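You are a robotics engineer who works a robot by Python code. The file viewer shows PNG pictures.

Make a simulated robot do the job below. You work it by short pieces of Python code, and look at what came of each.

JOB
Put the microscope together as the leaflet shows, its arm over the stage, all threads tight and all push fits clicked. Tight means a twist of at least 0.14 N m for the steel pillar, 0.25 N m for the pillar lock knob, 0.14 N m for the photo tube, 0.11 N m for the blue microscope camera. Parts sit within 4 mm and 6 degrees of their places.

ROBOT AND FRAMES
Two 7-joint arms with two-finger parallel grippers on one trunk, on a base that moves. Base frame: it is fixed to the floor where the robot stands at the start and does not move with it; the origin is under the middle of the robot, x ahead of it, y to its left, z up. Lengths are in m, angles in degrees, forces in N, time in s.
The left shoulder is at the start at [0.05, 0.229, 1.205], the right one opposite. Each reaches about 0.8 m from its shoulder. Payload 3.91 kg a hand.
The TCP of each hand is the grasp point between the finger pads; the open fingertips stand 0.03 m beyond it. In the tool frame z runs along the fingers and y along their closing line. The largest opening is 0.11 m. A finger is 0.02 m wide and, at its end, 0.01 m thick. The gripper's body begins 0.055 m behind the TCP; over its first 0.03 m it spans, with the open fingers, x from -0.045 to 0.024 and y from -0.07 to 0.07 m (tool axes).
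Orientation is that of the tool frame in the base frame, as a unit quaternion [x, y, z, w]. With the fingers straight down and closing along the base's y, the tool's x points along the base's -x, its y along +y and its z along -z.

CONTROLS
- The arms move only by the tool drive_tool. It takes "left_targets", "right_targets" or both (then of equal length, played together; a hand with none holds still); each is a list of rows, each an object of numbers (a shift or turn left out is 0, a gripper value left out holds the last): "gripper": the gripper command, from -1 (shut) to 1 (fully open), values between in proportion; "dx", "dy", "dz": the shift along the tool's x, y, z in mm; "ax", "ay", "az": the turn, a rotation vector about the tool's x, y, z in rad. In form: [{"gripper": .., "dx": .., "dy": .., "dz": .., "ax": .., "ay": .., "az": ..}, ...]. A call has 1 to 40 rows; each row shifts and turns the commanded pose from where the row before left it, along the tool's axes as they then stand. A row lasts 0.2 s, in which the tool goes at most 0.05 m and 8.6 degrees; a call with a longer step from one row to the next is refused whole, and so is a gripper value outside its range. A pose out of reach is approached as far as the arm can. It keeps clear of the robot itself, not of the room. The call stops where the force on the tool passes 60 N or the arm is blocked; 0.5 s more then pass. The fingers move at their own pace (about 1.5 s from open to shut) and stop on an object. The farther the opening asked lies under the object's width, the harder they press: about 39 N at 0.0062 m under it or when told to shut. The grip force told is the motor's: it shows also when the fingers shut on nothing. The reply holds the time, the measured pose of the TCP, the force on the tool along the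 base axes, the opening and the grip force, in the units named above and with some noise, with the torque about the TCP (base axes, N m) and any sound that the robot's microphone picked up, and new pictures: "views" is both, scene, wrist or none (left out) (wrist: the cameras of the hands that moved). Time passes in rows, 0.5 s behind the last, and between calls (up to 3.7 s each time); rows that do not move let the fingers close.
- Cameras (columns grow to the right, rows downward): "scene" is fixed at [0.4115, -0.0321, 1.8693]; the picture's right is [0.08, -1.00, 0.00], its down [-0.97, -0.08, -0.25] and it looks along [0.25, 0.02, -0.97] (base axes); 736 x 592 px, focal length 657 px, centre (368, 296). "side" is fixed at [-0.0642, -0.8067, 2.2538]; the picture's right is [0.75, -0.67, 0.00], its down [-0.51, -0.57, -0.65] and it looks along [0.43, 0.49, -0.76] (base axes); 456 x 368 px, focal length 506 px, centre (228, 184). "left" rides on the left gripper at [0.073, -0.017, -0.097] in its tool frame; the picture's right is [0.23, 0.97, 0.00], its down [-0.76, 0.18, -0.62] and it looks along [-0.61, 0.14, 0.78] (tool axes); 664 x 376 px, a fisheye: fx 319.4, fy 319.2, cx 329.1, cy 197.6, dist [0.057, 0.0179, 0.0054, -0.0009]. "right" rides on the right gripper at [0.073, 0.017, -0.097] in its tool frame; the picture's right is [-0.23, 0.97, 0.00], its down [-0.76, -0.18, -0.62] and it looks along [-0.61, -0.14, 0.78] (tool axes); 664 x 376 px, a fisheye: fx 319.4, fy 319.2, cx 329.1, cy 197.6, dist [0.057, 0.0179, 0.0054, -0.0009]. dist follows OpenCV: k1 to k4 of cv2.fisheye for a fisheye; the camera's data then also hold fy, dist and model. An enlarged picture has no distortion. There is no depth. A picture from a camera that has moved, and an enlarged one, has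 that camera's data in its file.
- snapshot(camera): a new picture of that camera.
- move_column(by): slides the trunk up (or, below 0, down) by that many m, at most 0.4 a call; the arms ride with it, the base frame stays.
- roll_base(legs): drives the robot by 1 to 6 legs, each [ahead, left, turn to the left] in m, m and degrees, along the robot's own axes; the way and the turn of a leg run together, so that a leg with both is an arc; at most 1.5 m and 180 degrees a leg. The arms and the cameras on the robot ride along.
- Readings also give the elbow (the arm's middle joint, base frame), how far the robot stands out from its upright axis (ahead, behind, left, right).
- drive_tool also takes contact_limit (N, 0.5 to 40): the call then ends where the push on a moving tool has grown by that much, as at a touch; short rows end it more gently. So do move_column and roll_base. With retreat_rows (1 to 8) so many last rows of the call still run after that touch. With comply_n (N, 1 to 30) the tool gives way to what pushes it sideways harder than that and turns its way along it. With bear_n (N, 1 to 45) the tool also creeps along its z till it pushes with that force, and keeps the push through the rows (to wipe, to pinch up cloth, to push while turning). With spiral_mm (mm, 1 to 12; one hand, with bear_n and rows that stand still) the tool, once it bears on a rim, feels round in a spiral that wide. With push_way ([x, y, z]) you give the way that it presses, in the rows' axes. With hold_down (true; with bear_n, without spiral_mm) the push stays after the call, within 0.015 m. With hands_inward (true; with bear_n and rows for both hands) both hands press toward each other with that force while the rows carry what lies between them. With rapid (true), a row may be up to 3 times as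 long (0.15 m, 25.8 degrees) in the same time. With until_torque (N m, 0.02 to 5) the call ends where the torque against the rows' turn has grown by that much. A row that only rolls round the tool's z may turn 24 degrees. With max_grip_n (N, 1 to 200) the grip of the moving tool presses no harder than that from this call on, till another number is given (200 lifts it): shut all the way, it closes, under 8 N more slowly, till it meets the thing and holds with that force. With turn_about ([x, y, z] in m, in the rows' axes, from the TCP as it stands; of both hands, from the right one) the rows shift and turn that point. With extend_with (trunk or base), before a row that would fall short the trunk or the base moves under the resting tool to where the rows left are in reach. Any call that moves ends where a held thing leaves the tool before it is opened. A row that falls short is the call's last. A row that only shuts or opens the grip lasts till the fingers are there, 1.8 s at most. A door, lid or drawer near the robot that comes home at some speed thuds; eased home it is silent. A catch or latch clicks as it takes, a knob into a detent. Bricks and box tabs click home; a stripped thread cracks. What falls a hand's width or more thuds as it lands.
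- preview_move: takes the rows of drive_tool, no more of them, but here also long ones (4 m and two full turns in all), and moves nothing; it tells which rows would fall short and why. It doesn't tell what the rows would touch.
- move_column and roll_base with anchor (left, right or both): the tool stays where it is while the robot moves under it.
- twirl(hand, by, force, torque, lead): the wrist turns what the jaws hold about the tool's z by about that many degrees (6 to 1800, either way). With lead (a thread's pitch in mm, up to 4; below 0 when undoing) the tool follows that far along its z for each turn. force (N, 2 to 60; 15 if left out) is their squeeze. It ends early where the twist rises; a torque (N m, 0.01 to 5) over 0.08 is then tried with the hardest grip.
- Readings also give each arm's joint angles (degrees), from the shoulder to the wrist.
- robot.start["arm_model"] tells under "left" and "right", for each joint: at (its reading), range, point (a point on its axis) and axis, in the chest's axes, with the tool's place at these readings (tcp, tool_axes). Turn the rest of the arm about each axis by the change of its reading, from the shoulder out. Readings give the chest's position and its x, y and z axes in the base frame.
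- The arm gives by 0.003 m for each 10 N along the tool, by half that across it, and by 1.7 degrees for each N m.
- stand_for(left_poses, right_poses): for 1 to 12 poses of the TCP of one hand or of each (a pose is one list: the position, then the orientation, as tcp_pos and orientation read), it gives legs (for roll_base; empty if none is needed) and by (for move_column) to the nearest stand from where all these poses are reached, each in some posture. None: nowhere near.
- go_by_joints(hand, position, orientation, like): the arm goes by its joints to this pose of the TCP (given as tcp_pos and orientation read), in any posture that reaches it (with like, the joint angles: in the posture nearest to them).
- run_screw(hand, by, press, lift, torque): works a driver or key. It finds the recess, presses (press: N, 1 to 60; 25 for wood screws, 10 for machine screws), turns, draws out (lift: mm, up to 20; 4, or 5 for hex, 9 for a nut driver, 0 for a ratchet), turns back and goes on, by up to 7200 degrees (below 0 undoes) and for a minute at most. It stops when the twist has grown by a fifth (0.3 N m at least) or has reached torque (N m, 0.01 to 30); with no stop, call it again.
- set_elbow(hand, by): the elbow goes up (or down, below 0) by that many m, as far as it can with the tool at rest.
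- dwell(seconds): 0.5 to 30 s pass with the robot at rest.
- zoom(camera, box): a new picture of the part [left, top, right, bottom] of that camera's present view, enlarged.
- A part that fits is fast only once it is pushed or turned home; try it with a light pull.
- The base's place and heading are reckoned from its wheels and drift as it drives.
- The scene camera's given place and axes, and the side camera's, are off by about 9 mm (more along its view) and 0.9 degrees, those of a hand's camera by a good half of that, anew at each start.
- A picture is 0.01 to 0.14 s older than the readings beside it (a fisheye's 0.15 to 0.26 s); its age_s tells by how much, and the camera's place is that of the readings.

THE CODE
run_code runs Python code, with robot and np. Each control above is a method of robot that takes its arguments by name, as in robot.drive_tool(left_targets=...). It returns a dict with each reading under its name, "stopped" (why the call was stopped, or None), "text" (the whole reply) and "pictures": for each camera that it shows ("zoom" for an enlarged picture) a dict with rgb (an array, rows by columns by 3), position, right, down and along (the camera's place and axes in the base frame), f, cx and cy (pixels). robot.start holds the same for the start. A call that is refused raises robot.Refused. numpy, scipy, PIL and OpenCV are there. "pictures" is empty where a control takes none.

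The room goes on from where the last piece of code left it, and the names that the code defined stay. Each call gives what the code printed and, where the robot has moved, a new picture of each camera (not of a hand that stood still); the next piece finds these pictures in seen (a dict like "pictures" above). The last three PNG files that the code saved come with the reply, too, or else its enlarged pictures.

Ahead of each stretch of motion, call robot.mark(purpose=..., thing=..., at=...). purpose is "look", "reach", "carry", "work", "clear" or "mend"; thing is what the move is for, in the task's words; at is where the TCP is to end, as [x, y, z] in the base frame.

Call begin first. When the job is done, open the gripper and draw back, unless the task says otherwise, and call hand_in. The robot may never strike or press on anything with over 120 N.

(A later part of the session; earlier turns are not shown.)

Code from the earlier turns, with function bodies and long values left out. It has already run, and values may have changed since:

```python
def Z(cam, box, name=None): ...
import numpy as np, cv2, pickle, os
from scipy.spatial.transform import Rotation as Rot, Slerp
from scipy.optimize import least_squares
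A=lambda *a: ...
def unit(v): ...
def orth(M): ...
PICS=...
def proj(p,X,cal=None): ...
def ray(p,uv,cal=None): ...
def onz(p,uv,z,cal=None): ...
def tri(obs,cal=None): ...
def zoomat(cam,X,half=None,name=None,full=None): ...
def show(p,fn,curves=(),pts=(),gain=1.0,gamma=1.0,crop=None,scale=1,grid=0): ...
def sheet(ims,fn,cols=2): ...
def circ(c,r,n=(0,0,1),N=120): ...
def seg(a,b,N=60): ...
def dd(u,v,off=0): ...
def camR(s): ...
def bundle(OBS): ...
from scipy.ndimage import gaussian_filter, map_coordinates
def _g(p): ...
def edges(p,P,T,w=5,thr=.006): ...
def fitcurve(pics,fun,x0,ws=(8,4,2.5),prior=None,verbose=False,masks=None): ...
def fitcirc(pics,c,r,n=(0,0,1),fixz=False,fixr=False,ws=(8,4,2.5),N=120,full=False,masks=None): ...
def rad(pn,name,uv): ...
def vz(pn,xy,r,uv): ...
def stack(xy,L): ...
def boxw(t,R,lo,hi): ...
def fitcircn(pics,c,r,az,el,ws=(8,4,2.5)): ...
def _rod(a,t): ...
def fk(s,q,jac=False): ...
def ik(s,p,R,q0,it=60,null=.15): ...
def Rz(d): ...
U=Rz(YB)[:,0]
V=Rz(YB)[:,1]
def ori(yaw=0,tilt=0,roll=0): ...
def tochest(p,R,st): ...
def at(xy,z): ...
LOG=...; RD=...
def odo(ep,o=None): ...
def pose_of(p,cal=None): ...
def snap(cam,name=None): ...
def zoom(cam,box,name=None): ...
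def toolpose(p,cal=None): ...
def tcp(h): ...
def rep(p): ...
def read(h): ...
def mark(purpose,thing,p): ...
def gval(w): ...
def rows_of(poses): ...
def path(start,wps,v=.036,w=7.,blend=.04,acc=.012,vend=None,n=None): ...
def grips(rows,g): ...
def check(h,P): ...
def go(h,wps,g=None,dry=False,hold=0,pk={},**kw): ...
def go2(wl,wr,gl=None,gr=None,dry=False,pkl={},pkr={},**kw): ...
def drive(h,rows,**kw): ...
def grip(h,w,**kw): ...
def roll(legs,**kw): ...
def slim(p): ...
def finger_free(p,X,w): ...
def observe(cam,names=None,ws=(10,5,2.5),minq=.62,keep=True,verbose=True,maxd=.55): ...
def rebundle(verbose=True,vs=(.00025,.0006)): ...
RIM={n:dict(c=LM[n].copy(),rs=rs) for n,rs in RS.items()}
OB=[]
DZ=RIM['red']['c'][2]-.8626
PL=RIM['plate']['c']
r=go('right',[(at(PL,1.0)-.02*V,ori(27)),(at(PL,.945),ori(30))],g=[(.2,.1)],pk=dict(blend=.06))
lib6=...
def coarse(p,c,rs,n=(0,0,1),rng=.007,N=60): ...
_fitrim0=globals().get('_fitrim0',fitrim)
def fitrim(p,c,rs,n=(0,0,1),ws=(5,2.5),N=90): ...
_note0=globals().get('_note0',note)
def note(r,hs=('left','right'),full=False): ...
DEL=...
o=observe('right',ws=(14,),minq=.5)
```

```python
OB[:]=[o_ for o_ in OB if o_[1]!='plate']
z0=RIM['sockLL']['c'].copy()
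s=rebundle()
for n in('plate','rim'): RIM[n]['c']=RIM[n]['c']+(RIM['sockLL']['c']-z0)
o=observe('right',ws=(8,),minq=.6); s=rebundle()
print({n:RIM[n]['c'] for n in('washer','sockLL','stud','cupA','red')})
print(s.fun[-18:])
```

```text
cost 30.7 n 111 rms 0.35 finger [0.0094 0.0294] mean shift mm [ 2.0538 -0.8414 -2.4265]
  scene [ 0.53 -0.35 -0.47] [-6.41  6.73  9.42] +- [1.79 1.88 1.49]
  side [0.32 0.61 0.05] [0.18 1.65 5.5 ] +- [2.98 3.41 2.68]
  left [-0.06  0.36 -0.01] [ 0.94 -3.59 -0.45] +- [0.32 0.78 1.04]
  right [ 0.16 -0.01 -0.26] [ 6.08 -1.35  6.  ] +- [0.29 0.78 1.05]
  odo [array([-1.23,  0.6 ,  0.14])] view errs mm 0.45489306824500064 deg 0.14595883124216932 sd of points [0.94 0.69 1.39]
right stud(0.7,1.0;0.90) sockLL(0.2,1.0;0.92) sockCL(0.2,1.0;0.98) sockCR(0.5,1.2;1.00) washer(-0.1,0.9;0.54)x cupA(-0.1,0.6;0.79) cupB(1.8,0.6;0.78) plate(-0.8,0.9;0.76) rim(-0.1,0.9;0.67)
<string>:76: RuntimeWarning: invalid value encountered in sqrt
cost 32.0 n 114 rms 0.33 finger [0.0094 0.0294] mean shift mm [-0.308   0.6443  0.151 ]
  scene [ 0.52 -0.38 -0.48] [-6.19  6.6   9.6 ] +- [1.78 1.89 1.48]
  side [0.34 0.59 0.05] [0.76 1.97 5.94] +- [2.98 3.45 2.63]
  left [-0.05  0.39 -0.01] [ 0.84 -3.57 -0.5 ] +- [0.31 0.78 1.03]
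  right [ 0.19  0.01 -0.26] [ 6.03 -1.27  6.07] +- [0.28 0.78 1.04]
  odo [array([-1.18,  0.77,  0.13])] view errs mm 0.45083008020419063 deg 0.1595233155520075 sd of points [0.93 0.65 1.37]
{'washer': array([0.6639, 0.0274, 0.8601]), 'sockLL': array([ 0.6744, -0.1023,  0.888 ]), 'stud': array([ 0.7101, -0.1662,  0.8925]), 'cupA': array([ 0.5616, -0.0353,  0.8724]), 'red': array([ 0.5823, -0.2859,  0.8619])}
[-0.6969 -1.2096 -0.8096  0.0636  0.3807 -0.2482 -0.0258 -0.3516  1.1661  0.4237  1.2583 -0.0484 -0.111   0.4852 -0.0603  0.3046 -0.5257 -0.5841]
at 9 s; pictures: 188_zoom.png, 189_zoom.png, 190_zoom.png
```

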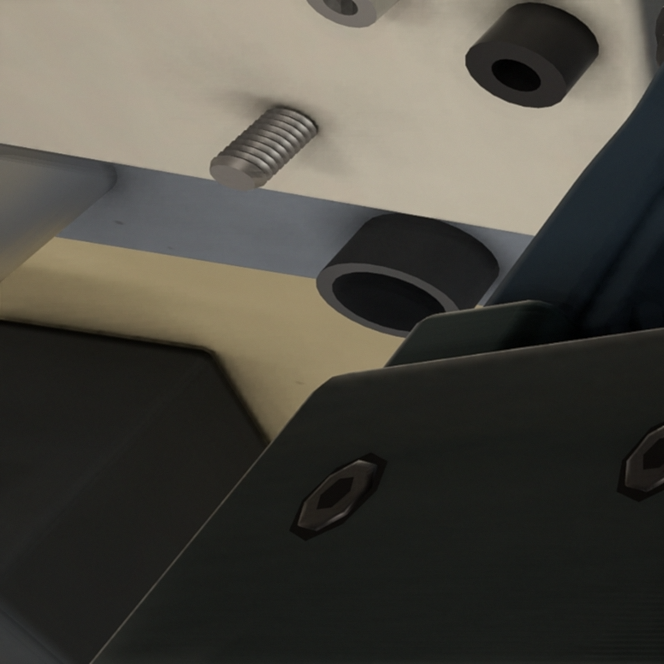

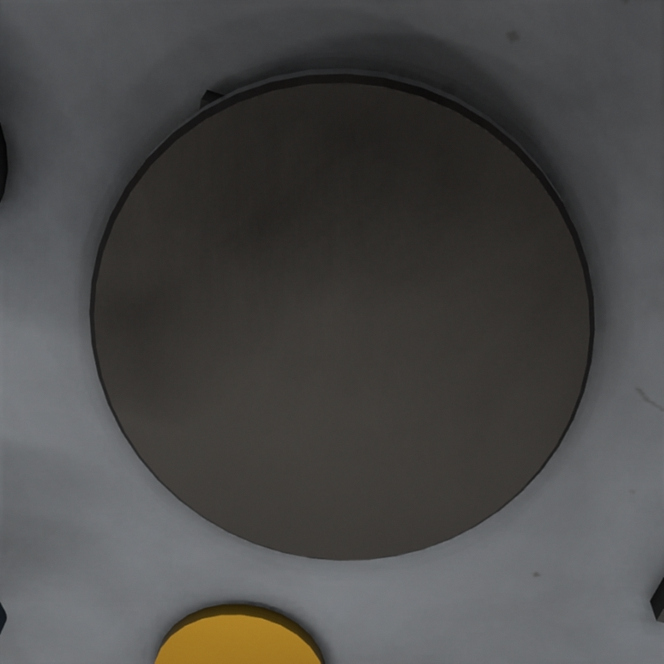

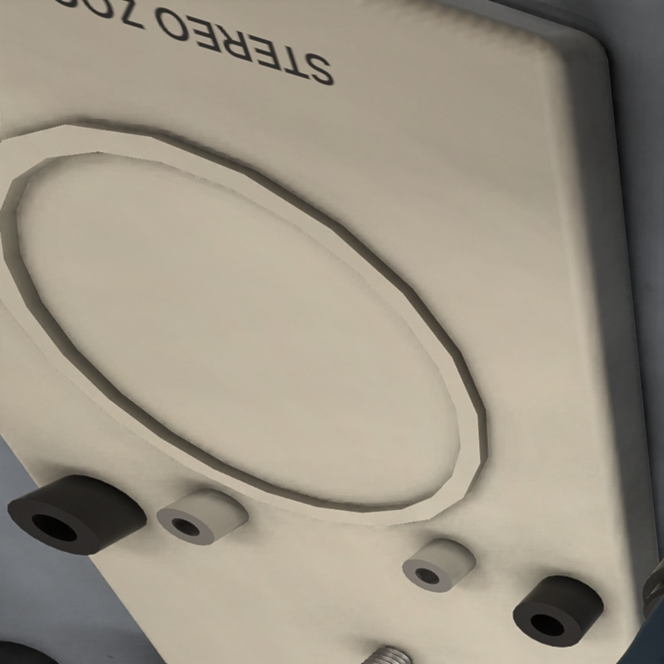

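```python
for n in('left1',): print(PICS[n]['position'],PICS[n]['along'],PICS[n]['right'])
p=snap('left'); print(p['position'],p['along'],p['right'],RD['left_tcp_pos'],RD['left_joint angles'],RD['chest position'])
for h in('left','right'):
    cp=A(RD['chest position']); cR=np.array(RD['chest axes']).T
    pp,RR,_=fk(h,np.radians(RD[h+'_joint angles'])); print(h,cR@pp+cp,RD[h+'_tcp_pos'],rep(tcp(h)[0]))
print(DEL)
src=open('lib5.py').read()
src=src.replace("r.append([(X[I[n]][2]-z)/sg for n,z,sg in ZFIX])","r.append([(X[I[n]][2]-z)/sg for n,z,sg in ZFIX]); r.append([(np.linalg.norm((X[I[a]]-X[I[b]])[:2])-d)/.00008 for a,b,d in DIST if a in I and b in I]); r.append([(X[I[a]][2]-X[I[b]][2]-d)/.0002 for a,b,d in DZS if a in I and b in I])")
src=src.replace("vs=(.00025,.0006)","vs=(.0006,.002)").replace("C=np.sqrt(np.diag(np.linalg.inv(s.jac.T@s.jac)))","C=np.sqrt(np.abs(np.diag(np.linalg.pinv(s.jac.T@s.jac)))); globals()['VERR']={v:d for v,d in zip(views,DV)}")
src=src[src.index('def rebundle'):]; open('lib5b.py','w').write(src); exec(src)
DIST=[('sockLL','sockLR',.116),('sockCL','sockCR',.056),('armT','armR',.105),('tubeL','tubeR',.062)]; DZS=[]
OB[:]=[o_ for o_ in OB if o_[1] not in('plate','rim')]
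z0=RIM['sockLL']['c'].copy(); s=rebundle()
for n in('plate','rim'): RIM[n]['c']=RIM[n]['c']+(RIM['sockLL']['c']-z0)
for v,d in VERR.items(): print(v,(d[:3]*1000).round(2),np.degrees(d[3:]).round(2))
print({n:RIM[n]['c'] for n in('washer','sockLL','stud','cupA','red')})
print([ (a,b,round(np.linalg.norm((RIM[a]['c']-RIM[b]['c'])[:2]),5)) for a,b,d in DIST])
```

```text
[0.6332 0.0593 1.305 ] [ 0.6207  0.0641 -0.7815] [-0.1023  0.9947  0.0004]
[0.6331 0.0591 1.305 ] [ 0.6207  0.0642 -0.7814] [-0.1021  0.9948  0.0007] [0.7085, 0.0672, 1.2078] [118.3, 32.4, -96.3, 84.2, -67.1, 101.2, -127.2] [0.21, -0.0265, 1.2036]
left [0.7088 0.0673 1.2072] [0.7085, 0.0672, 1.2078] [0.7078 0.0668 1.2081]
right [0.581  0.0372 0.9443] [0.5807, 0.0375, 0.9435] [0.5817 0.0374 0.9441]
{'left': [], 'right': []}
cost 19.7 n 112 rms 0.22 finger [0.0094 0.0294] mean shift mm [-1.824   0.5487  1.0687]
  scene [ 0.37 -0.47 -0.47] [-5.16  5.44 11.7 ] +- [1.79 2.07 1.37]
  side [0.32 0.49 0.11] [ 2.05  1.64 11.68] +- [3.26 3.4  2.17]
  left [0.1  0.41 0.  ] [ 0.7  -3.27 -0.66] +- [0.36 0.81 1.02]
  right [ 0.28  0.07 -0.26] [ 6.02 -0.99  6.36] +- [0.35 0.79 1.01]
  odo [array([-1.99,  1.38,  0.1 ])] view errs mm 1.4435690343845087 deg 0.1908089130051468 sd of points [0.9  0.89 1.37]
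('left', 0) [ 0.25 -0.06  0.2 ] [-0.01  0.02  0.02]
('left', 1) [ 0.29  0.24 -0.53] [-0.01  0.02 -0.02]
('right', 0) [-0.21  0.03  0.21] [-0.02  0.02 -0.01]
('right', 1) [-0.11  0.07 -0.76] [-0.03  0.04 -0.19]
('right', 2) [-0.16 -0.33  1.44] [ 0.16 -0.17  0.15]
{'washer': array([0.6621, 0.0277, 0.8615]), 'sockLL': array([ 0.6726, -0.1016,  0.8891]), 'stud': array([ 0.7081, -0.1652,  0.8936]), 'cupA': array([ 0.5603, -0.0349,  0.8736]), 'red': array([ 0.5809, -0.2844,  0.8633])}
[('sockLL', 'sockLR', np.float64(0.11603)), ('sockCL', 'sockCR', np.float64(0.05602)), ('armT', 'armR', np.float64(0.10499)), ('tubeL', 'tubeR', np.float64(0.06199))]
at 9 s; pictures: none, as the robot has not moved
```

```python
lib7=r'''
if 'VC' not in globals(): VC={}
def _vc(p):
    if p['cam'] not in('left','right'): return None
    ks=[k for k in VC if k[0]==p['cam'] and k[1]<=p.get('view',0)]
    return VC[max(ks)] if ks else None
_pose_of0=globals().get('_pose_of0',pose_of); _toolpose0=globals().get('_toolpose0',toolpose)
def pose_of(p,cal=None):
    t,R=_pose_of0(p,cal)
    if cal is None:
        d=_vc(p)
        if d is not None: t=t+d[:3]; R=R@Rot.from_rotvec(d[3:]).as_matrix()
    return t,R
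def toolpose(p,cal=None):
    t,R=_toolpose0(p,cal)
    if cal is None:
        t0,R0=_pose_of0(p); t1,R1=pose_of(p); D=R1@R0.T; t=t1+D@(t-t0); R=D@R
    return t,R
def rawtcp(h): return _toolpose0(snap(h))
def locate(h,names=None,ws=(6,),minq=.6,sig=(.0012,.0022),verbose=True):
    for rep_ in range(2):
        o=observe(h,names,ws=ws if rep_==0 else (4,2.5),minq=minq,verbose=False,maxd=.45)
        L=[(p,RIM[n]['c'],proj(p,cc),q) for n,(p,cc,q,m) in o.items() if q>=minq]
        if not L: print('locate: nothing seen',{n:round(v[2],2) for n,v in o.items()}); return o
        t0,R0=_pose_of0(L[0][0])
        def res(d):
            t=t0+d[:3]; R=R0@Rot.from_rotvec(d[3:]).as_matrix(); r=[]
            for p,X,uv,q in L:
                Y=(X-t)@R; b=unit([(uv[0]-p['cx'])/p['f'],(uv[1]-p['cy'])/p['f'],1]); r.append((unit(Y)-b)*np.linalg.norm(Y)/(.00012/q**2))
            return np.concatenate(r+[d[:3]/sig[0],d[3:]/sig[1]])
        s=least_squares(res,np.zeros(6),x_scale=1e-3,loss='soft_l1'); VC[(h,len(LOG))]=s.x
        if rep_==0 and len(L)>=4 and len(L)==len(o): break
    if verbose:
        e=np.linalg.norm(s.fun[:-6].reshape(-1,3),axis=1)*[.12/l[3]**2 for l in L]
        print('located',h,'by',[n for n,v in o.items() if v[2]>=minq],'res mm',e.round(2),'tcp',tcp(h)[0],'shift',((tcp(h)[0]-rawtcp(h)[0])*1000).round(1),'rot',np.degrees(Rot.from_matrix(tcp(h)[1]@rawtcp(h)[1].T).as_rotvec()).round(2))
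    return o
def c_(n): return RIM[n]['c'].copy()
def note(r,hs=('left','right'),full=False):
    keep={k:v for k,v in r.items() if 'allow a turn' not in k and k!='stops so far'}
    _note0(keep,hs,full)
    for h in('left','right'):
        if h+'_tcp_pos' in r:
            p,R=rawtcp(h); DEL[h].append(R.T@(read(h)[0]-p))
    return r
'''
open('lib7.py','w').write(lib7); exec(lib7)
VC.update(VERR)
zoomat('right',c_('plate'),92,'r2_plate'); zoomat('right',c_('rim'),92,'r2_rim')
f=fitcirc(['s_plate','l_plate','r1_plate','r2_plate'],c_('plate'),.0412,ws=(5,3,2)); print(f); RIM['plate']['c']=f[0]; RIM['plate']['rs']=[f[1]]
f=fitcirc(['s_baseF','r_base','l_base','d_base','r1_rim','r2_rim'],c_('rim'),.0466,ws=(4,2.5)); print(f); RIM['rim']['c']=f[0]
o=locate('right',[n for n in RIM if n not in('plate','rim')])
MAT=c_('red')[2]-.005; print(MAT)
P=c_('plate'); cv=[circ(P,.0412,N=300),circ(P-A(0,0,.0008),.042,N=300),circ(P-A(0,0,.005),.042,N=300),circ(P-A(0,0,.006),.042,N=300)]
p=zoomat('right',P-.042*Rz(30)@U,31,'r2_edge')
show(p,'z1.png',cv,gamma=.6); show('r1_plate','z2.png',cv,gamma=.6,crop=(150,70,440,380),scale=3)
```

```text
(array([0.5797, 0.0394, 0.8702]), np.float64(0.04135), 0.57, 479)
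(array([ 0.5996, -0.1422,  0.8865]), np.float64(0.04591), 0.82, 402)
located right by ['stud', 'sockLL', 'sockCL', 'sockCR', 'washer', 'cupA', 'cupB'] res mm [0.08 0.02 0.03 0.05 0.05 0.06 0.3 ] tcp [0.5792 0.0387 0.9455] shift [-0.4 -0.8  1.4] rot [-0.02  0.17 -0.23]
0.8583064624951761
at 9 s; pictures: z1.png, z2.png
```

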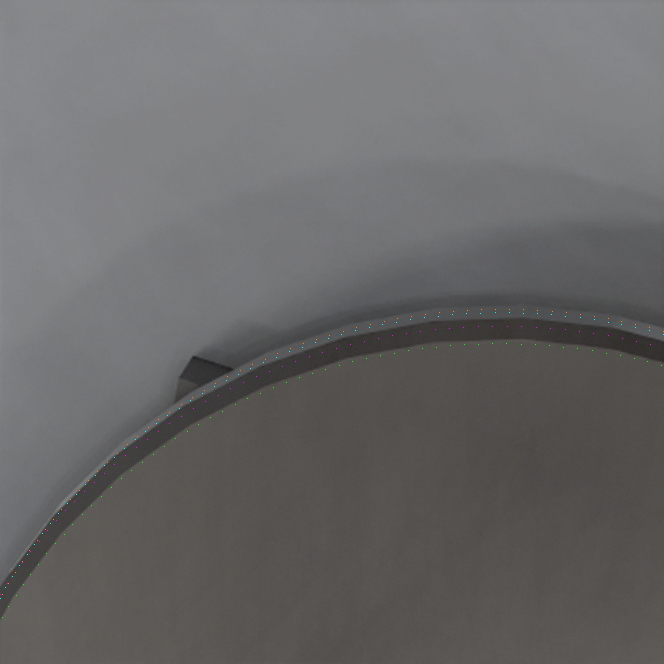

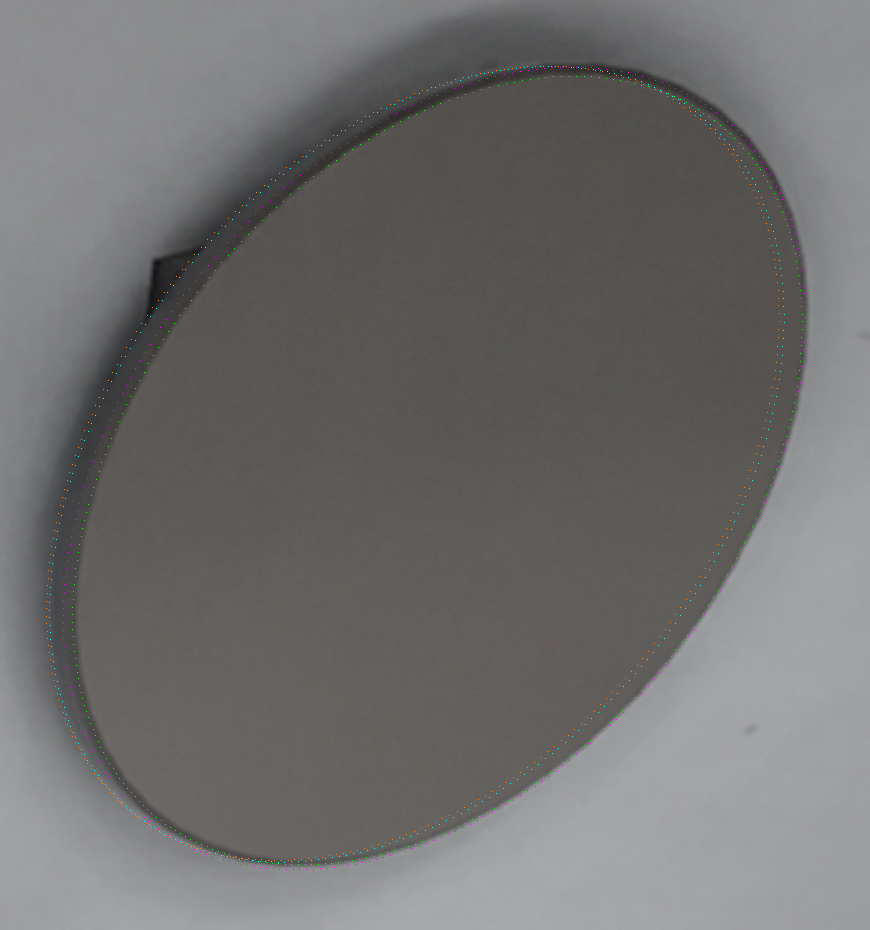

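```python
d=c_('sockLL')-c_('sockLR'); print('yaw',np.degrees(np.arctan2(-d[0],d[1])))
RIM['rim']['c']=c_('stud')-.105*U; RIM['rim']['c'][2]=c_('sockCL')[2]-.007
f=fitcirc(['s_baseF','r_base','l_base','d_base','r1_rim','r2_rim'],c_('rim'),.0466,ws=(4,2.5)); print(RIM['rim']['c'],f); RIM['rim']['c']=f[0]
OB[:]=[o_ for o_ in OB if o_[1] not in('plate','rim')]
PL=c_('plate'); TIP=.0295
tg=at(PL,PL[2]-.0036+TIP)
mark('reach','stage plate',tg)
r=go('right',[(tg,ori(30))],g=.096,pk=dict(v=.015,acc=.005))
o=locate('right',[n for n in RIM if n not in('plate','rim')],ws=(4,))
print(tcp('right')[0]-tg)
show(snap('right'),'z1.png',scale=1.5,gamma=.7)
```

```text
yaw -7.988115939924664
[ 0.6041 -0.1506  0.8801] (array([ 0.6042, -0.1506,  0.8804]), np.float64(0.04662), 0.39, 695)
t=10.9 right p=[0.5779 0.0391 0.8965] z=[-0.001   0.0033 -1.    ] F=[-0.3, -0.5, 1.1] T=[-0.02, -0.01, 0.01] open=0.096 grip=0.0 q=[79.6, -4.7, -101.1, 85.7, -99.8, 78.9, -116.9]
locate: nothing seen {'sockLL': np.float64(0.14), 'sockCL': np.float64(0.26), 'cupA': np.float64(0.08)}
[-0.0018 -0.0003  0.0004]
at 11 s; pictures: scene, right, side, z1.png
```

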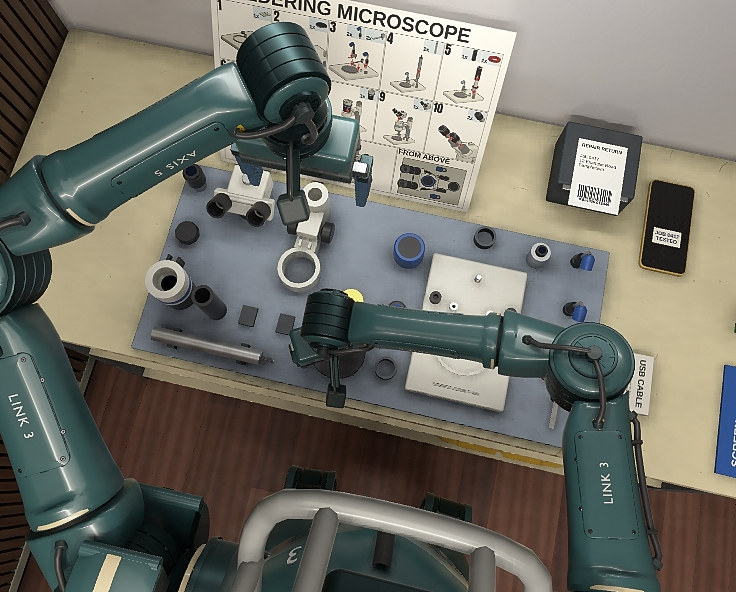

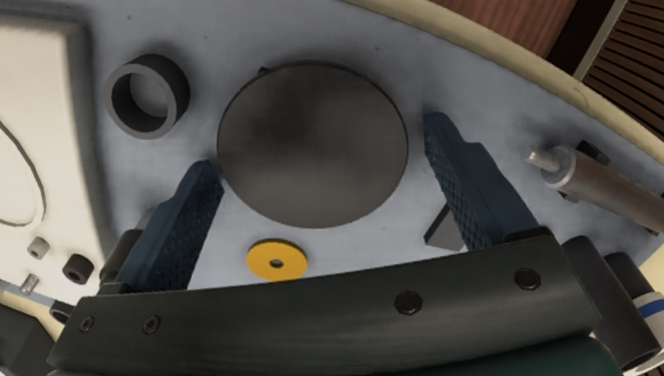

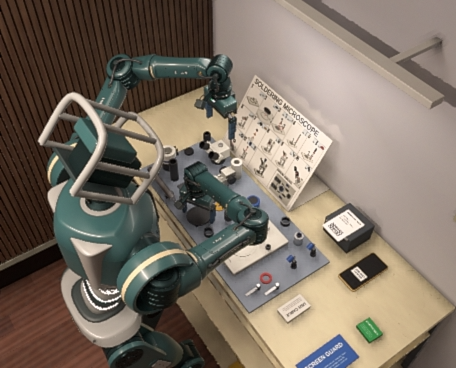

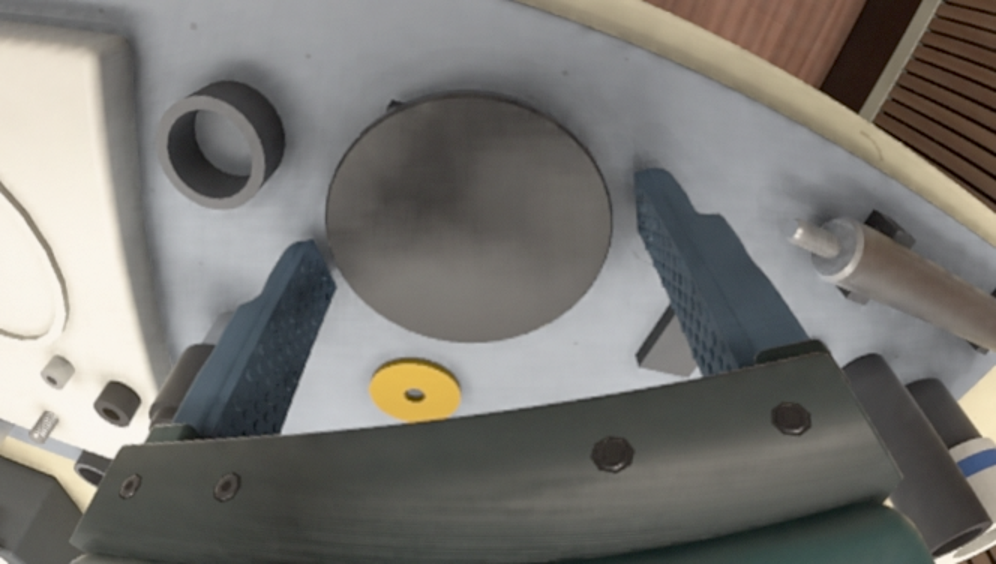

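```python
old=seen['right']; p=snap('right'); print(p['position'],old['position'],p['age_s'],old['age_s'],np.abs(p['rgb'].astype(int)-old['rgb']).mean())
o=observe('right',['washer','cupA','sockLL','sockCL','plate'],ws=(12,),keep=False)
for n in ['washer']: 
    if n not in o:
        pz=zoomat('right',c_(n),55); cc,q,m=fitrim(pz,c_(n),RIM[n]['rs'],ws=(12,)); o[n]=(pz,cc,q,m); print(n,(cc-c_(n))*1000,q)
sheet([show(o[n][0],None,[circ(RIM[n]['c'],r) for r in RIM[n]['rs']]+[circ(o[n][1],r) for r in RIM[n]['rs']],scale=.8,gamma=.7) for n in o],'z1.png',3)
```

```text
[0.5061 0.026  0.9919] [0.5061 0.026  0.9919] 0.246 0.246 8.503439289071178
right cupA(-1.4,-1.7;0.74) sockLL(-1.6,-2.5;0.93) sockCL(-1.7,-2.7;0.96) plate(-1.0,-1.4;0.62)
washer [-1.0943 -2.0424  0.    ] 0.9055555555555556
at 11 s; pictures: z1.png
```

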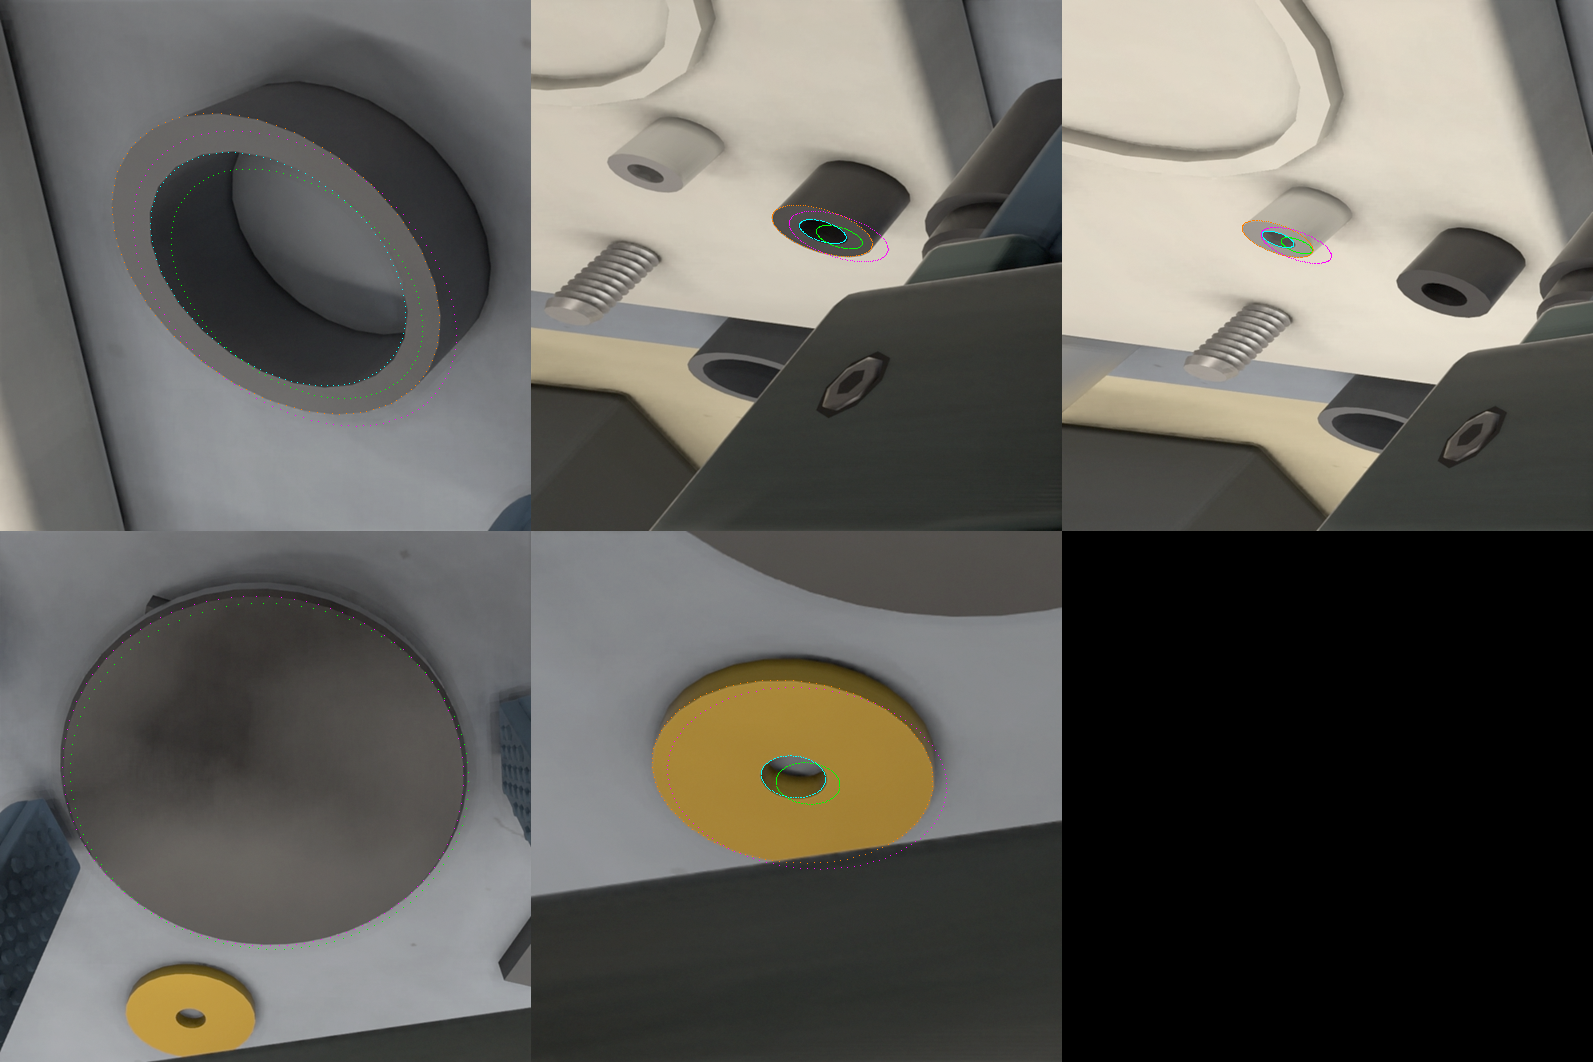

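```python
src=open('lib5b.py').read()
src=src.replace("r.append((DV/np.r_[[vs[0]]*3,[vs[1]]*3]).ravel())","r.append((DV/np.r_[[vs[0]]*3,[vs[1]]*3]/np.array([LOOSE.get(v[1],1) for v in views])[:,None]).ravel())").replace("vs=(.0006,.002)","vs=(.00025,.0007)")
open('lib5b.py','w').write(src); exec(src); LOOSE={1:2,2:8,3:4}
src=open('lib5.py').read(); src=src[src.index('def finger_free'):src.index('def observe')].replace("(Q[:,0]<.026)","(Q[:,0]<.021)"); exec(src)
VC[('right',3)]=np.zeros(6)
o=locate('right',[n for n in RIM if n not in('plate','rim')],ws=(10,))
def rb():
    z0=c_('sockLL'); s=rebundle(); d=c_('sockLL')-z0; seen_={o[1] for o in OB}
    for n in RIM:
        if n not in seen_: RIM[n]['c']=RIM[n]['c']+d
    VC.update(VERR); return s
s=rb()
for v,d in VERR.items(): print(v,(d[:3]*1000).round(2),np.degrees(d[3:]).round(2))
zoomat('right',c_('plate'),110,'r3_plate')
f=fitcirc(['s_plate','l_plate','r1_plate','r2_plate','r3_plate'],c_('plate'),.0412,ws=(5,3,2)); print(f,c_('plate'))
print(tcp('right')[0],rawtcp('right')[0],c_('red'),c_('washer'))
```

```text
located right by ['sockLL', 'sockCL', 'washer', 'cupA'] res mm [0.01 0.04 0.02 0.09] tcp [0.579  0.0406 0.896 ] shift [0.8 0.7 0.9] rot [ 0.04 -0.01  0.15]
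cost 16.9 n 116 rms 0.18 finger [0.0094 0.0294] mean shift mm [0.0626 0.1503 0.1102]
  scene [ 0.39 -0.47 -0.53] [-5.29  5.63 11.89] +- [1.7  1.97 1.31]
  side [0.31 0.48 0.06] [ 2.34  1.14 12.14] +- [3.16 3.32 2.09]
  left [ 0.08  0.43 -0.03] [ 0.65 -3.32 -0.65] +- [0.29 0.78 1.01]
  right [ 0.23  0.11 -0.33] [ 5.92 -1.12  6.37] +- [0.29 0.78 0.99]
  odo [array([-1.7 ,  1.23,  0.17])] view errs mm 2.148646268210481 deg 0.3733522497255119 sd of points [0.7  0.62 1.32]
('left', 0) [0.07 0.01 0.06] [-0.01  0.01 -0.01]
('left', 1) [ 0.12  0.04 -0.51] [ 0.01 -0.02  0.01]
('right', 0) [-0.06 -0.02  0.08] [-0.   -0.    0.01]
('right', 1) [-0.27 -0.05 -0.66] [ 0.02 -0.02 -0.1 ]
('right', 2) [ 0.19 -0.31  2.15] [ 0.37 -0.25  0.28]
('right', 3) [0.48 0.14 0.98] [-0.01  0.07 -0.05]
(array([0.5799, 0.0394, 0.8696]), np.float64(0.04138), 0.51, 589) [0.5798 0.0396 0.8704]
[0.579  0.0406 0.8961] [0.5785 0.0403 0.8951] [ 0.5812 -0.2843  0.8635] [0.6621 0.0278 0.8615]
at 11 s; pictures: 242_zoom.png, 243_zoom.png, 250_zoom.png
```

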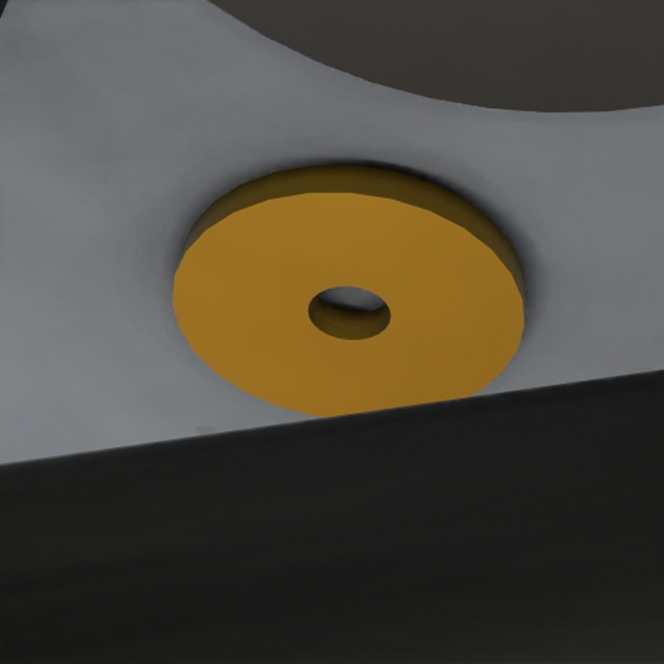

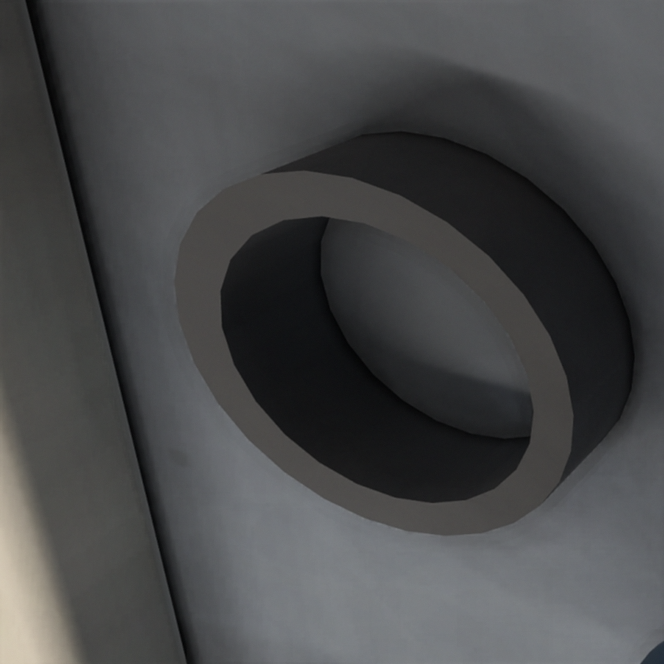

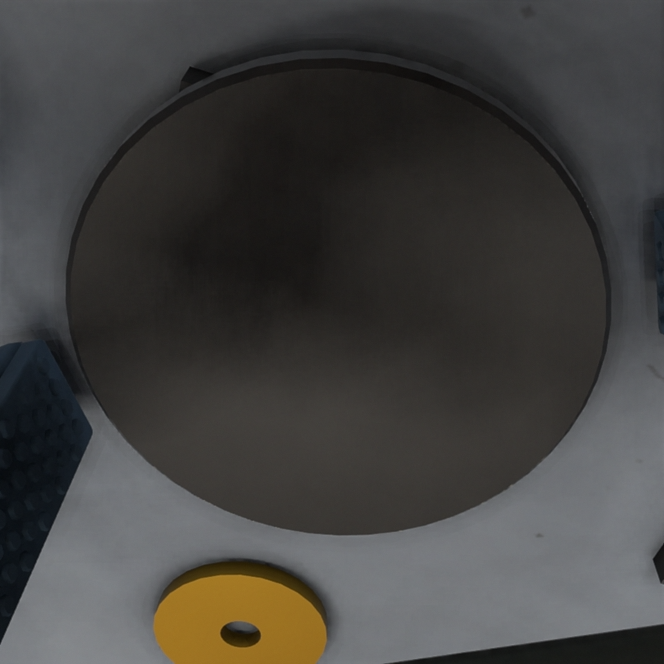

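```python
VC[('right',3)]=np.zeros(6); RIM['plate']['c']=A(.5799,.0394,.8698); PL=c_('plate')
p,R=tcp('right'); tg=at(PL,.8955); d=R.T@(tg-p)*1000
r=drive('right',[dict(dx=d[0],dy=d[1],dz=d[2]),dict(gripper=-1),dict(dx=0)])
o=locate('right',[n for n in RIM if n not in('plate','rim')],ws=(6,))
pz=zoomat('right',c_('plate'),115,'r4_plate'); cc,q,m=fitrim(pz,c_('plate'),[.0413],ws=(6,)); p,R=tcp('right'); print(cc,q,R.T@(cc-p))
show(pz,'z1.png',[circ(cc,.0413)],gamma=.6)
```

```text
t=12.0 right p=[0.5808 0.0396 0.8966] z=[ 0.0017  0.0053 -1.    ] F=[0.5, -1.0, -0.5] T=[0.02, 0.02, 0.0] open=0.0818 grip=39.3 q=[79.7, -4.5, -101.1, 85.7, -99.7, 78.9, -117.2]
   STOP: None {'right_mean force': [-0.24, -0.17, -0.02]}
located right by ['sockLL', 'sockCL', 'washer', 'cupA'] res mm [0.02 0.02 0.09 0.04] tcp [0.5806 0.0395 0.8952] shift [-0.2 -0.1 -1.4] rot [-0.02  0.04  0.06]
[0.5799 0.0387 0.8698] 0.8555555555555555 [ 0.001  -0.0006  0.0254]
at 12 s; pictures: scene, right, side, z1.png
```

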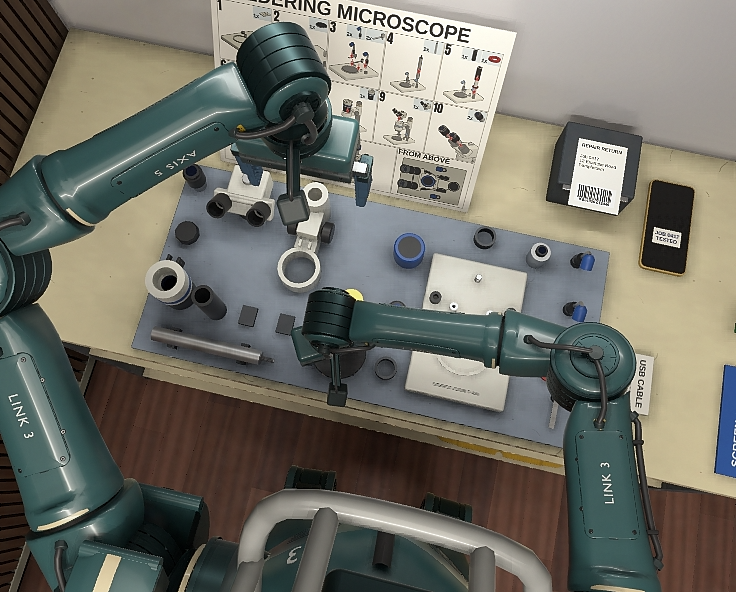

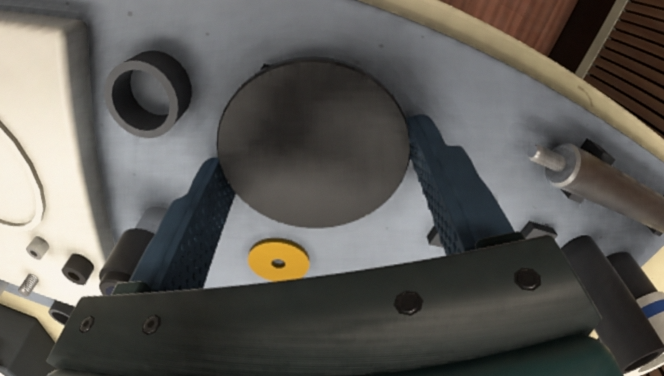

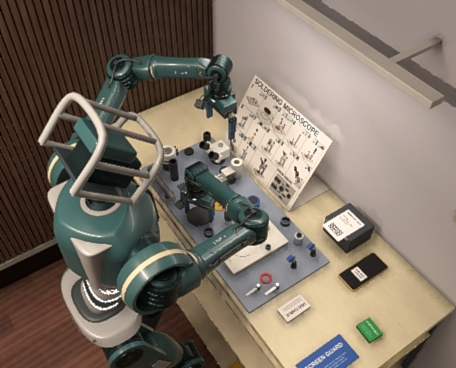

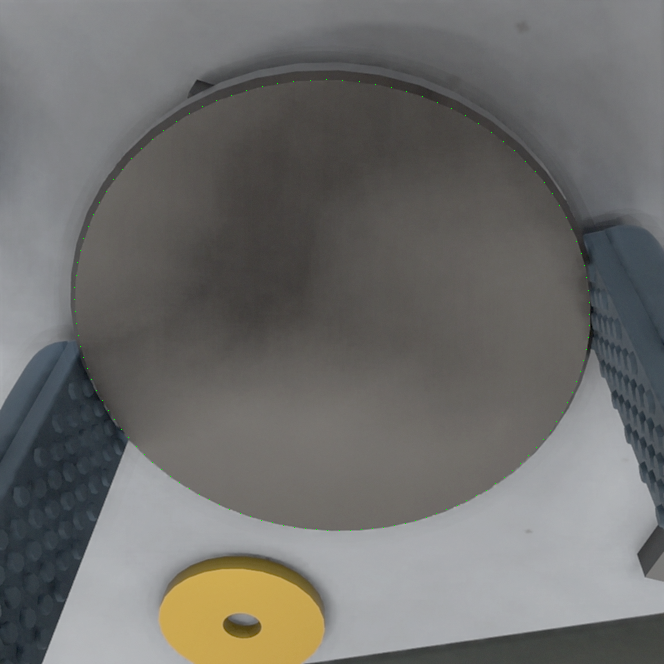

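```python
print('left raw',rawtcp('left')[0],read('left')[0],RD['chest position'])
RIM['plate']['gone']=True
p,R=tcp('right'); INH=R.T@(cc-p)
ST=c_('rim'); R1=ori(30)
tg=at(ST,ST[2]+.005+.012)-R1@INH
mark('carry','stage plate',at(ST,.9085))
r=go('right',[(p+A(0,0,.045),R),(tg+A(0,0,.025),R1),(tg,R1)],hold=2,pk=dict(v=.03,acc=.009,vend=.005,blend=.03))
print('left raw',rawtcp('left')[0],read('left')[0],RD['chest position'])
print('raw-target',rawtcp('right')[0]-tg)
o=locate('right',[n for n in RIM if n not in('plate','rim')],ws=(6,)); print(tcp('right')[0]-tg)
show(snap('right'),'z1.png',scale=1.5,gamma=.8)
```

```text
left raw [0.7059 0.0696 1.2081] [0.7065 0.07   1.2077] [0.2101, -0.0264, 1.2036]
t=15.3 right p=[ 0.6037 -0.1497  0.9215] z=[-0.0039 -0.0023 -1.    ] F=[0.7, 0.2, -1.2] T=[0.0, 0.04, 0.0] open=0.0818 grip=39.0 q=[84.2, 28.2, -99.9, 105.4, -98.2, 79.4, -130.9]
   STOP: None {'right_mean force': [0.44, 0.04, -0.13]}
left raw [0.7059 0.0696 1.2081] [0.7065 0.07   1.2077] [0.2101, -0.0264, 1.2036]
raw-target [-0.0011 -0.0001 -0.    ]
located right by ['sockLL', 'sockCL', 'sockCR', 'cupA', 'red'] res mm [0.12 0.04 0.05 0.05 0.01] tcp [ 0.6048 -0.1496  0.9223] shift [ 0.9  0.  -0.6] rot [0.   0.   0.01]
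[-0.0002 -0.0001 -0.0007]
at 15 s; pictures: scene, right, side, z1.png
```

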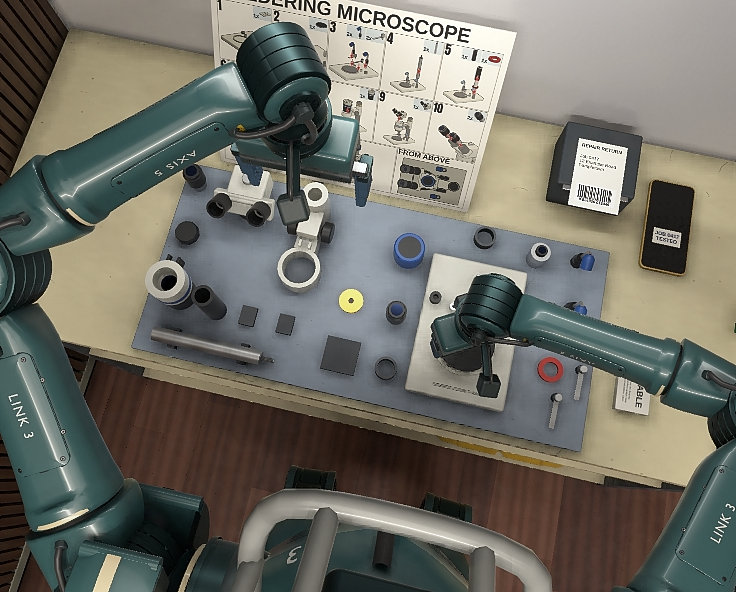

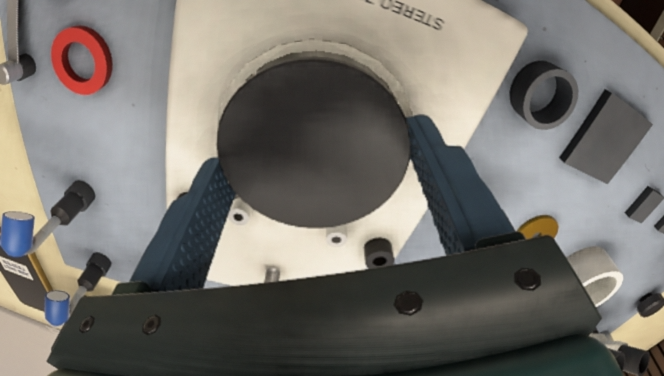

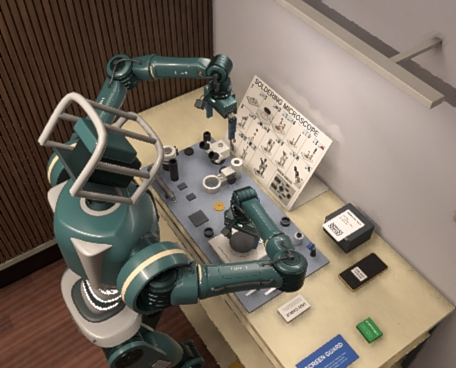

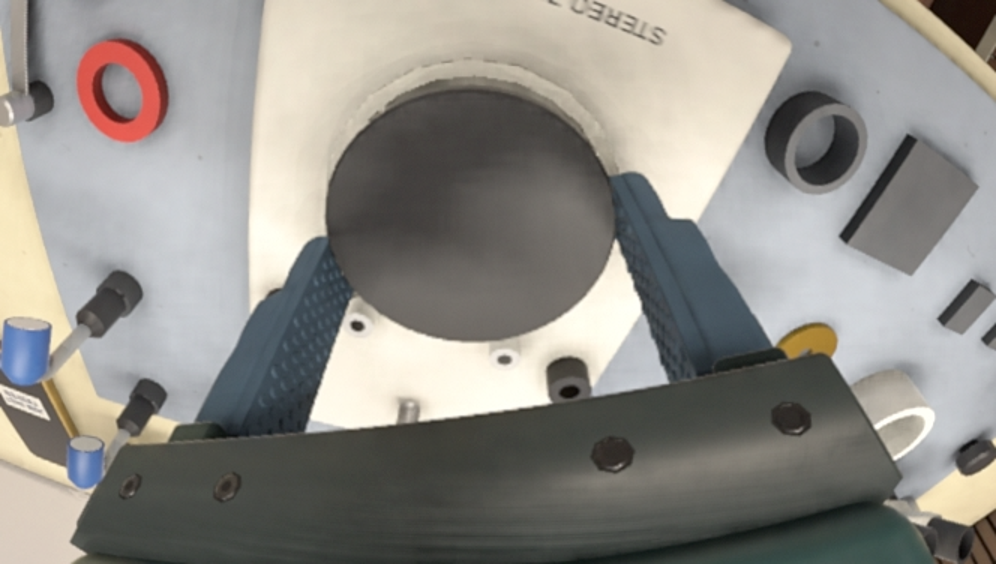

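```python
lib8=r'''
def setpose(h,p,R):
    """make tcp(h) read this pose"""
    f=snap(h); t0,R0=_pose_of0(f); pr,Rr=_toolpose0(f); D=R@Rr.T
    VC[(h,len(LOG))]=np.r_[p+D@(t0-pr)-t0,Rot.from_matrix(R0.T@D@R0).as_rotvec()]
def reckon(h,p,R,k=.2):
    pr,Rr=rawtcp(h); e=pr-p; a=Rot.from_matrix(Rr@R.T).as_rotvec()
    if np.linalg.norm(e)>.003: k=.9
    setpose(h,p+k*e,Rot.from_rotvec(.85*a).as_matrix()@R)
def after(start,rows):
    p,R=start
    for r in rows:
        p=p+R@A(r.get('dx',0),r.get('dy',0),r.get('dz',0))/1000; R=R@Rot.from_rotvec([r.get('ax',0),r.get('ay',0),r.get('az',0)]).as_matrix()
    return p,R
def _run(a,kw,quiet=False):
    hs=[k.split('_')[0] for k in a]; S={h:tcp(h) for h in hs}
    a={k:[{kk:float(x) for kk,x in r.items()} for r in v] for k,v in a.items()}
    r=robot.drive_tool(**a,**kw); note(r,())
    for h in hs:
        if r['stopped'] or any(k in kw for k in('bear_n','comply_n')) or np.linalg.norm(r[h+'_contact_force'])>9: VC[(h,len(LOG))]=np.zeros(6)
        else: reckon(h,*after(S[h],a[h+'_targets']))
        state(h,r)
    return r
def state(h,r=None):
    r=r or RD; p,R=tcp(h)
    ex={k[len(h)+1:]:v for k,v in r.items() if k.startswith(h) and k[len(h)+1:] not in('tcp_pos','orientation','contact_force','wrist_torque','opening','grasp_force','joint angles','elbow') and 'allow a turn' not in k}
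    print(f"t={r.get('time_s')} {h} p={p} raw-p={((rawtcp(h)[0]-p)*1000).round(1)} rd-p={((read(h)[0]-p)*1000).round(1)} z={R[:,2].round(3)} F={r.get(h+'_contact_force')} T={r.get(h+'_wrist_torque')} open={r.get(h+'_opening')} grip={r.get(h+'_grasp_force')} q={np.round(r.get(h+'_joint angles')).astype(int).tolist()} {ex or ''}")
def go(h,wps,g=None,dry=False,hold=1,pk={},pre=[],post=[],**kw):
    P=path(after(tcp(h),pre),wps,**pk); rows=list(pre)+grips(rows_of(P),g)+[{'dx':0.}]*hold+list(post)
    pv=robot.preview_move(**{h+'_targets':rows[:40]})['text']
    if dry or 'every row is in reach' not in pv or len(rows)>40:
        print(len(rows),'rows;',pv,check(h,P))
        if not dry: raise RuntimeError('not moved')
        return P
    return _run({h+'_targets':rows},kw)
def go2(wl,wr,gl=None,gr=None,dry=False,pkl={},pkr={},hold=1,**kw):
    sl,sr=tcp('left'),tcp('right'); n=max(len(path(sl,wl,**pkl)),len(path(sr,wr,**pkr)))-1
    Pl,Pr=path(sl,wl,n=n,**pkl),path(sr,wr,n=n,**pkr); a=dict(left_targets=grips(rows_of(Pl),gl)+[{'dx':0.}]*hold,right_targets=grips(rows_of(Pr),gr)+[{'dx':0.}]*hold)
    pv=robot.preview_move(**a)['text']
    if dry or 'every row is in reach' not in pv:
        print(n,'rows;',pv,'\n',check('left',Pl),'\n',check('right',Pr))
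        if not dry: raise RuntimeError('not moved')
        return Pl,Pr
    return _run(a,kw)
def drive(h,rows,**kw): return _run({h+'_targets':rows},kw)
def step(h,d,R=None):
    """one row for a shift d (world) and to the orientation R"""
    p,R0=tcp(h); return rows_of([(p,R0),(p+A(d),R0 if R is None else R)])[0]
STILL={'dx':0.}
def live(): return [n for n in RIM if not RIM[n].get('gone')]
'''
open('lib8.py','w').write(lib8); exec(lib8)
p,R=tcp('right')
pz=zoomat('right',p+R@INH,115); cc,q,m=fitrim(pz,p+R@INH,[.0413],R[:,2],ws=(4,2.5)); print('in hand',R.T@(cc-p),q)
INH=R.T@(cc-p); ST=c_('rim'); RIM['rim']['gone']=True
tg=at(ST,ST[2]+.005+.002)-R1@INH
rows=rows_of(path((p,R),[(tg,R1)],v=.005,acc=.004))+[dict(dz=1.)]*6
mark('carry','stage plate',tg-A(0,0,.004))
r=drive('right',rows,contact_limit=6)
o=locate('right',ws=(6,)); p,R=tcp('right'); print('plate top',p+R@INH,'rim',ST)
pz=zoomat('right',p+R@INH,125); show(pz,'z1.png',gamma=.7)
```

```text
in hand [ 0.001  -0.0006  0.0254] 0.7333333333333333
   STOP: stopped in row 10 (right hand): the force on the tool changed by as much as was asked; the commanded pose now lies on the row's line, as far along as the tool got {}
t=17.8 right p=[ 0.6064 -0.1497  0.9139] raw-p=[0. 0. 0.] rd-p=[-1.9 -0.1 -1.6] z=[-0. -0. -1.] F=[0.1, -0.9, -0.2] T=[-0.02, -0.02, -0.03] open=0.0818 grip=38.7 q=[83, 28, -100, 105, -100, 78, -131] 
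located right by ['red'] res mm [0.01] tcp [ 0.6057 -0.1492  0.9132] shift [-0.7  0.4 -0.7] rot [ 0.02  0.02 -0.01]
plate top [ 0.605  -0.1502  0.8878] rim [ 0.6043 -0.1504  0.8806]
at 18 s; pictures: scene, right, side, z1.png
```

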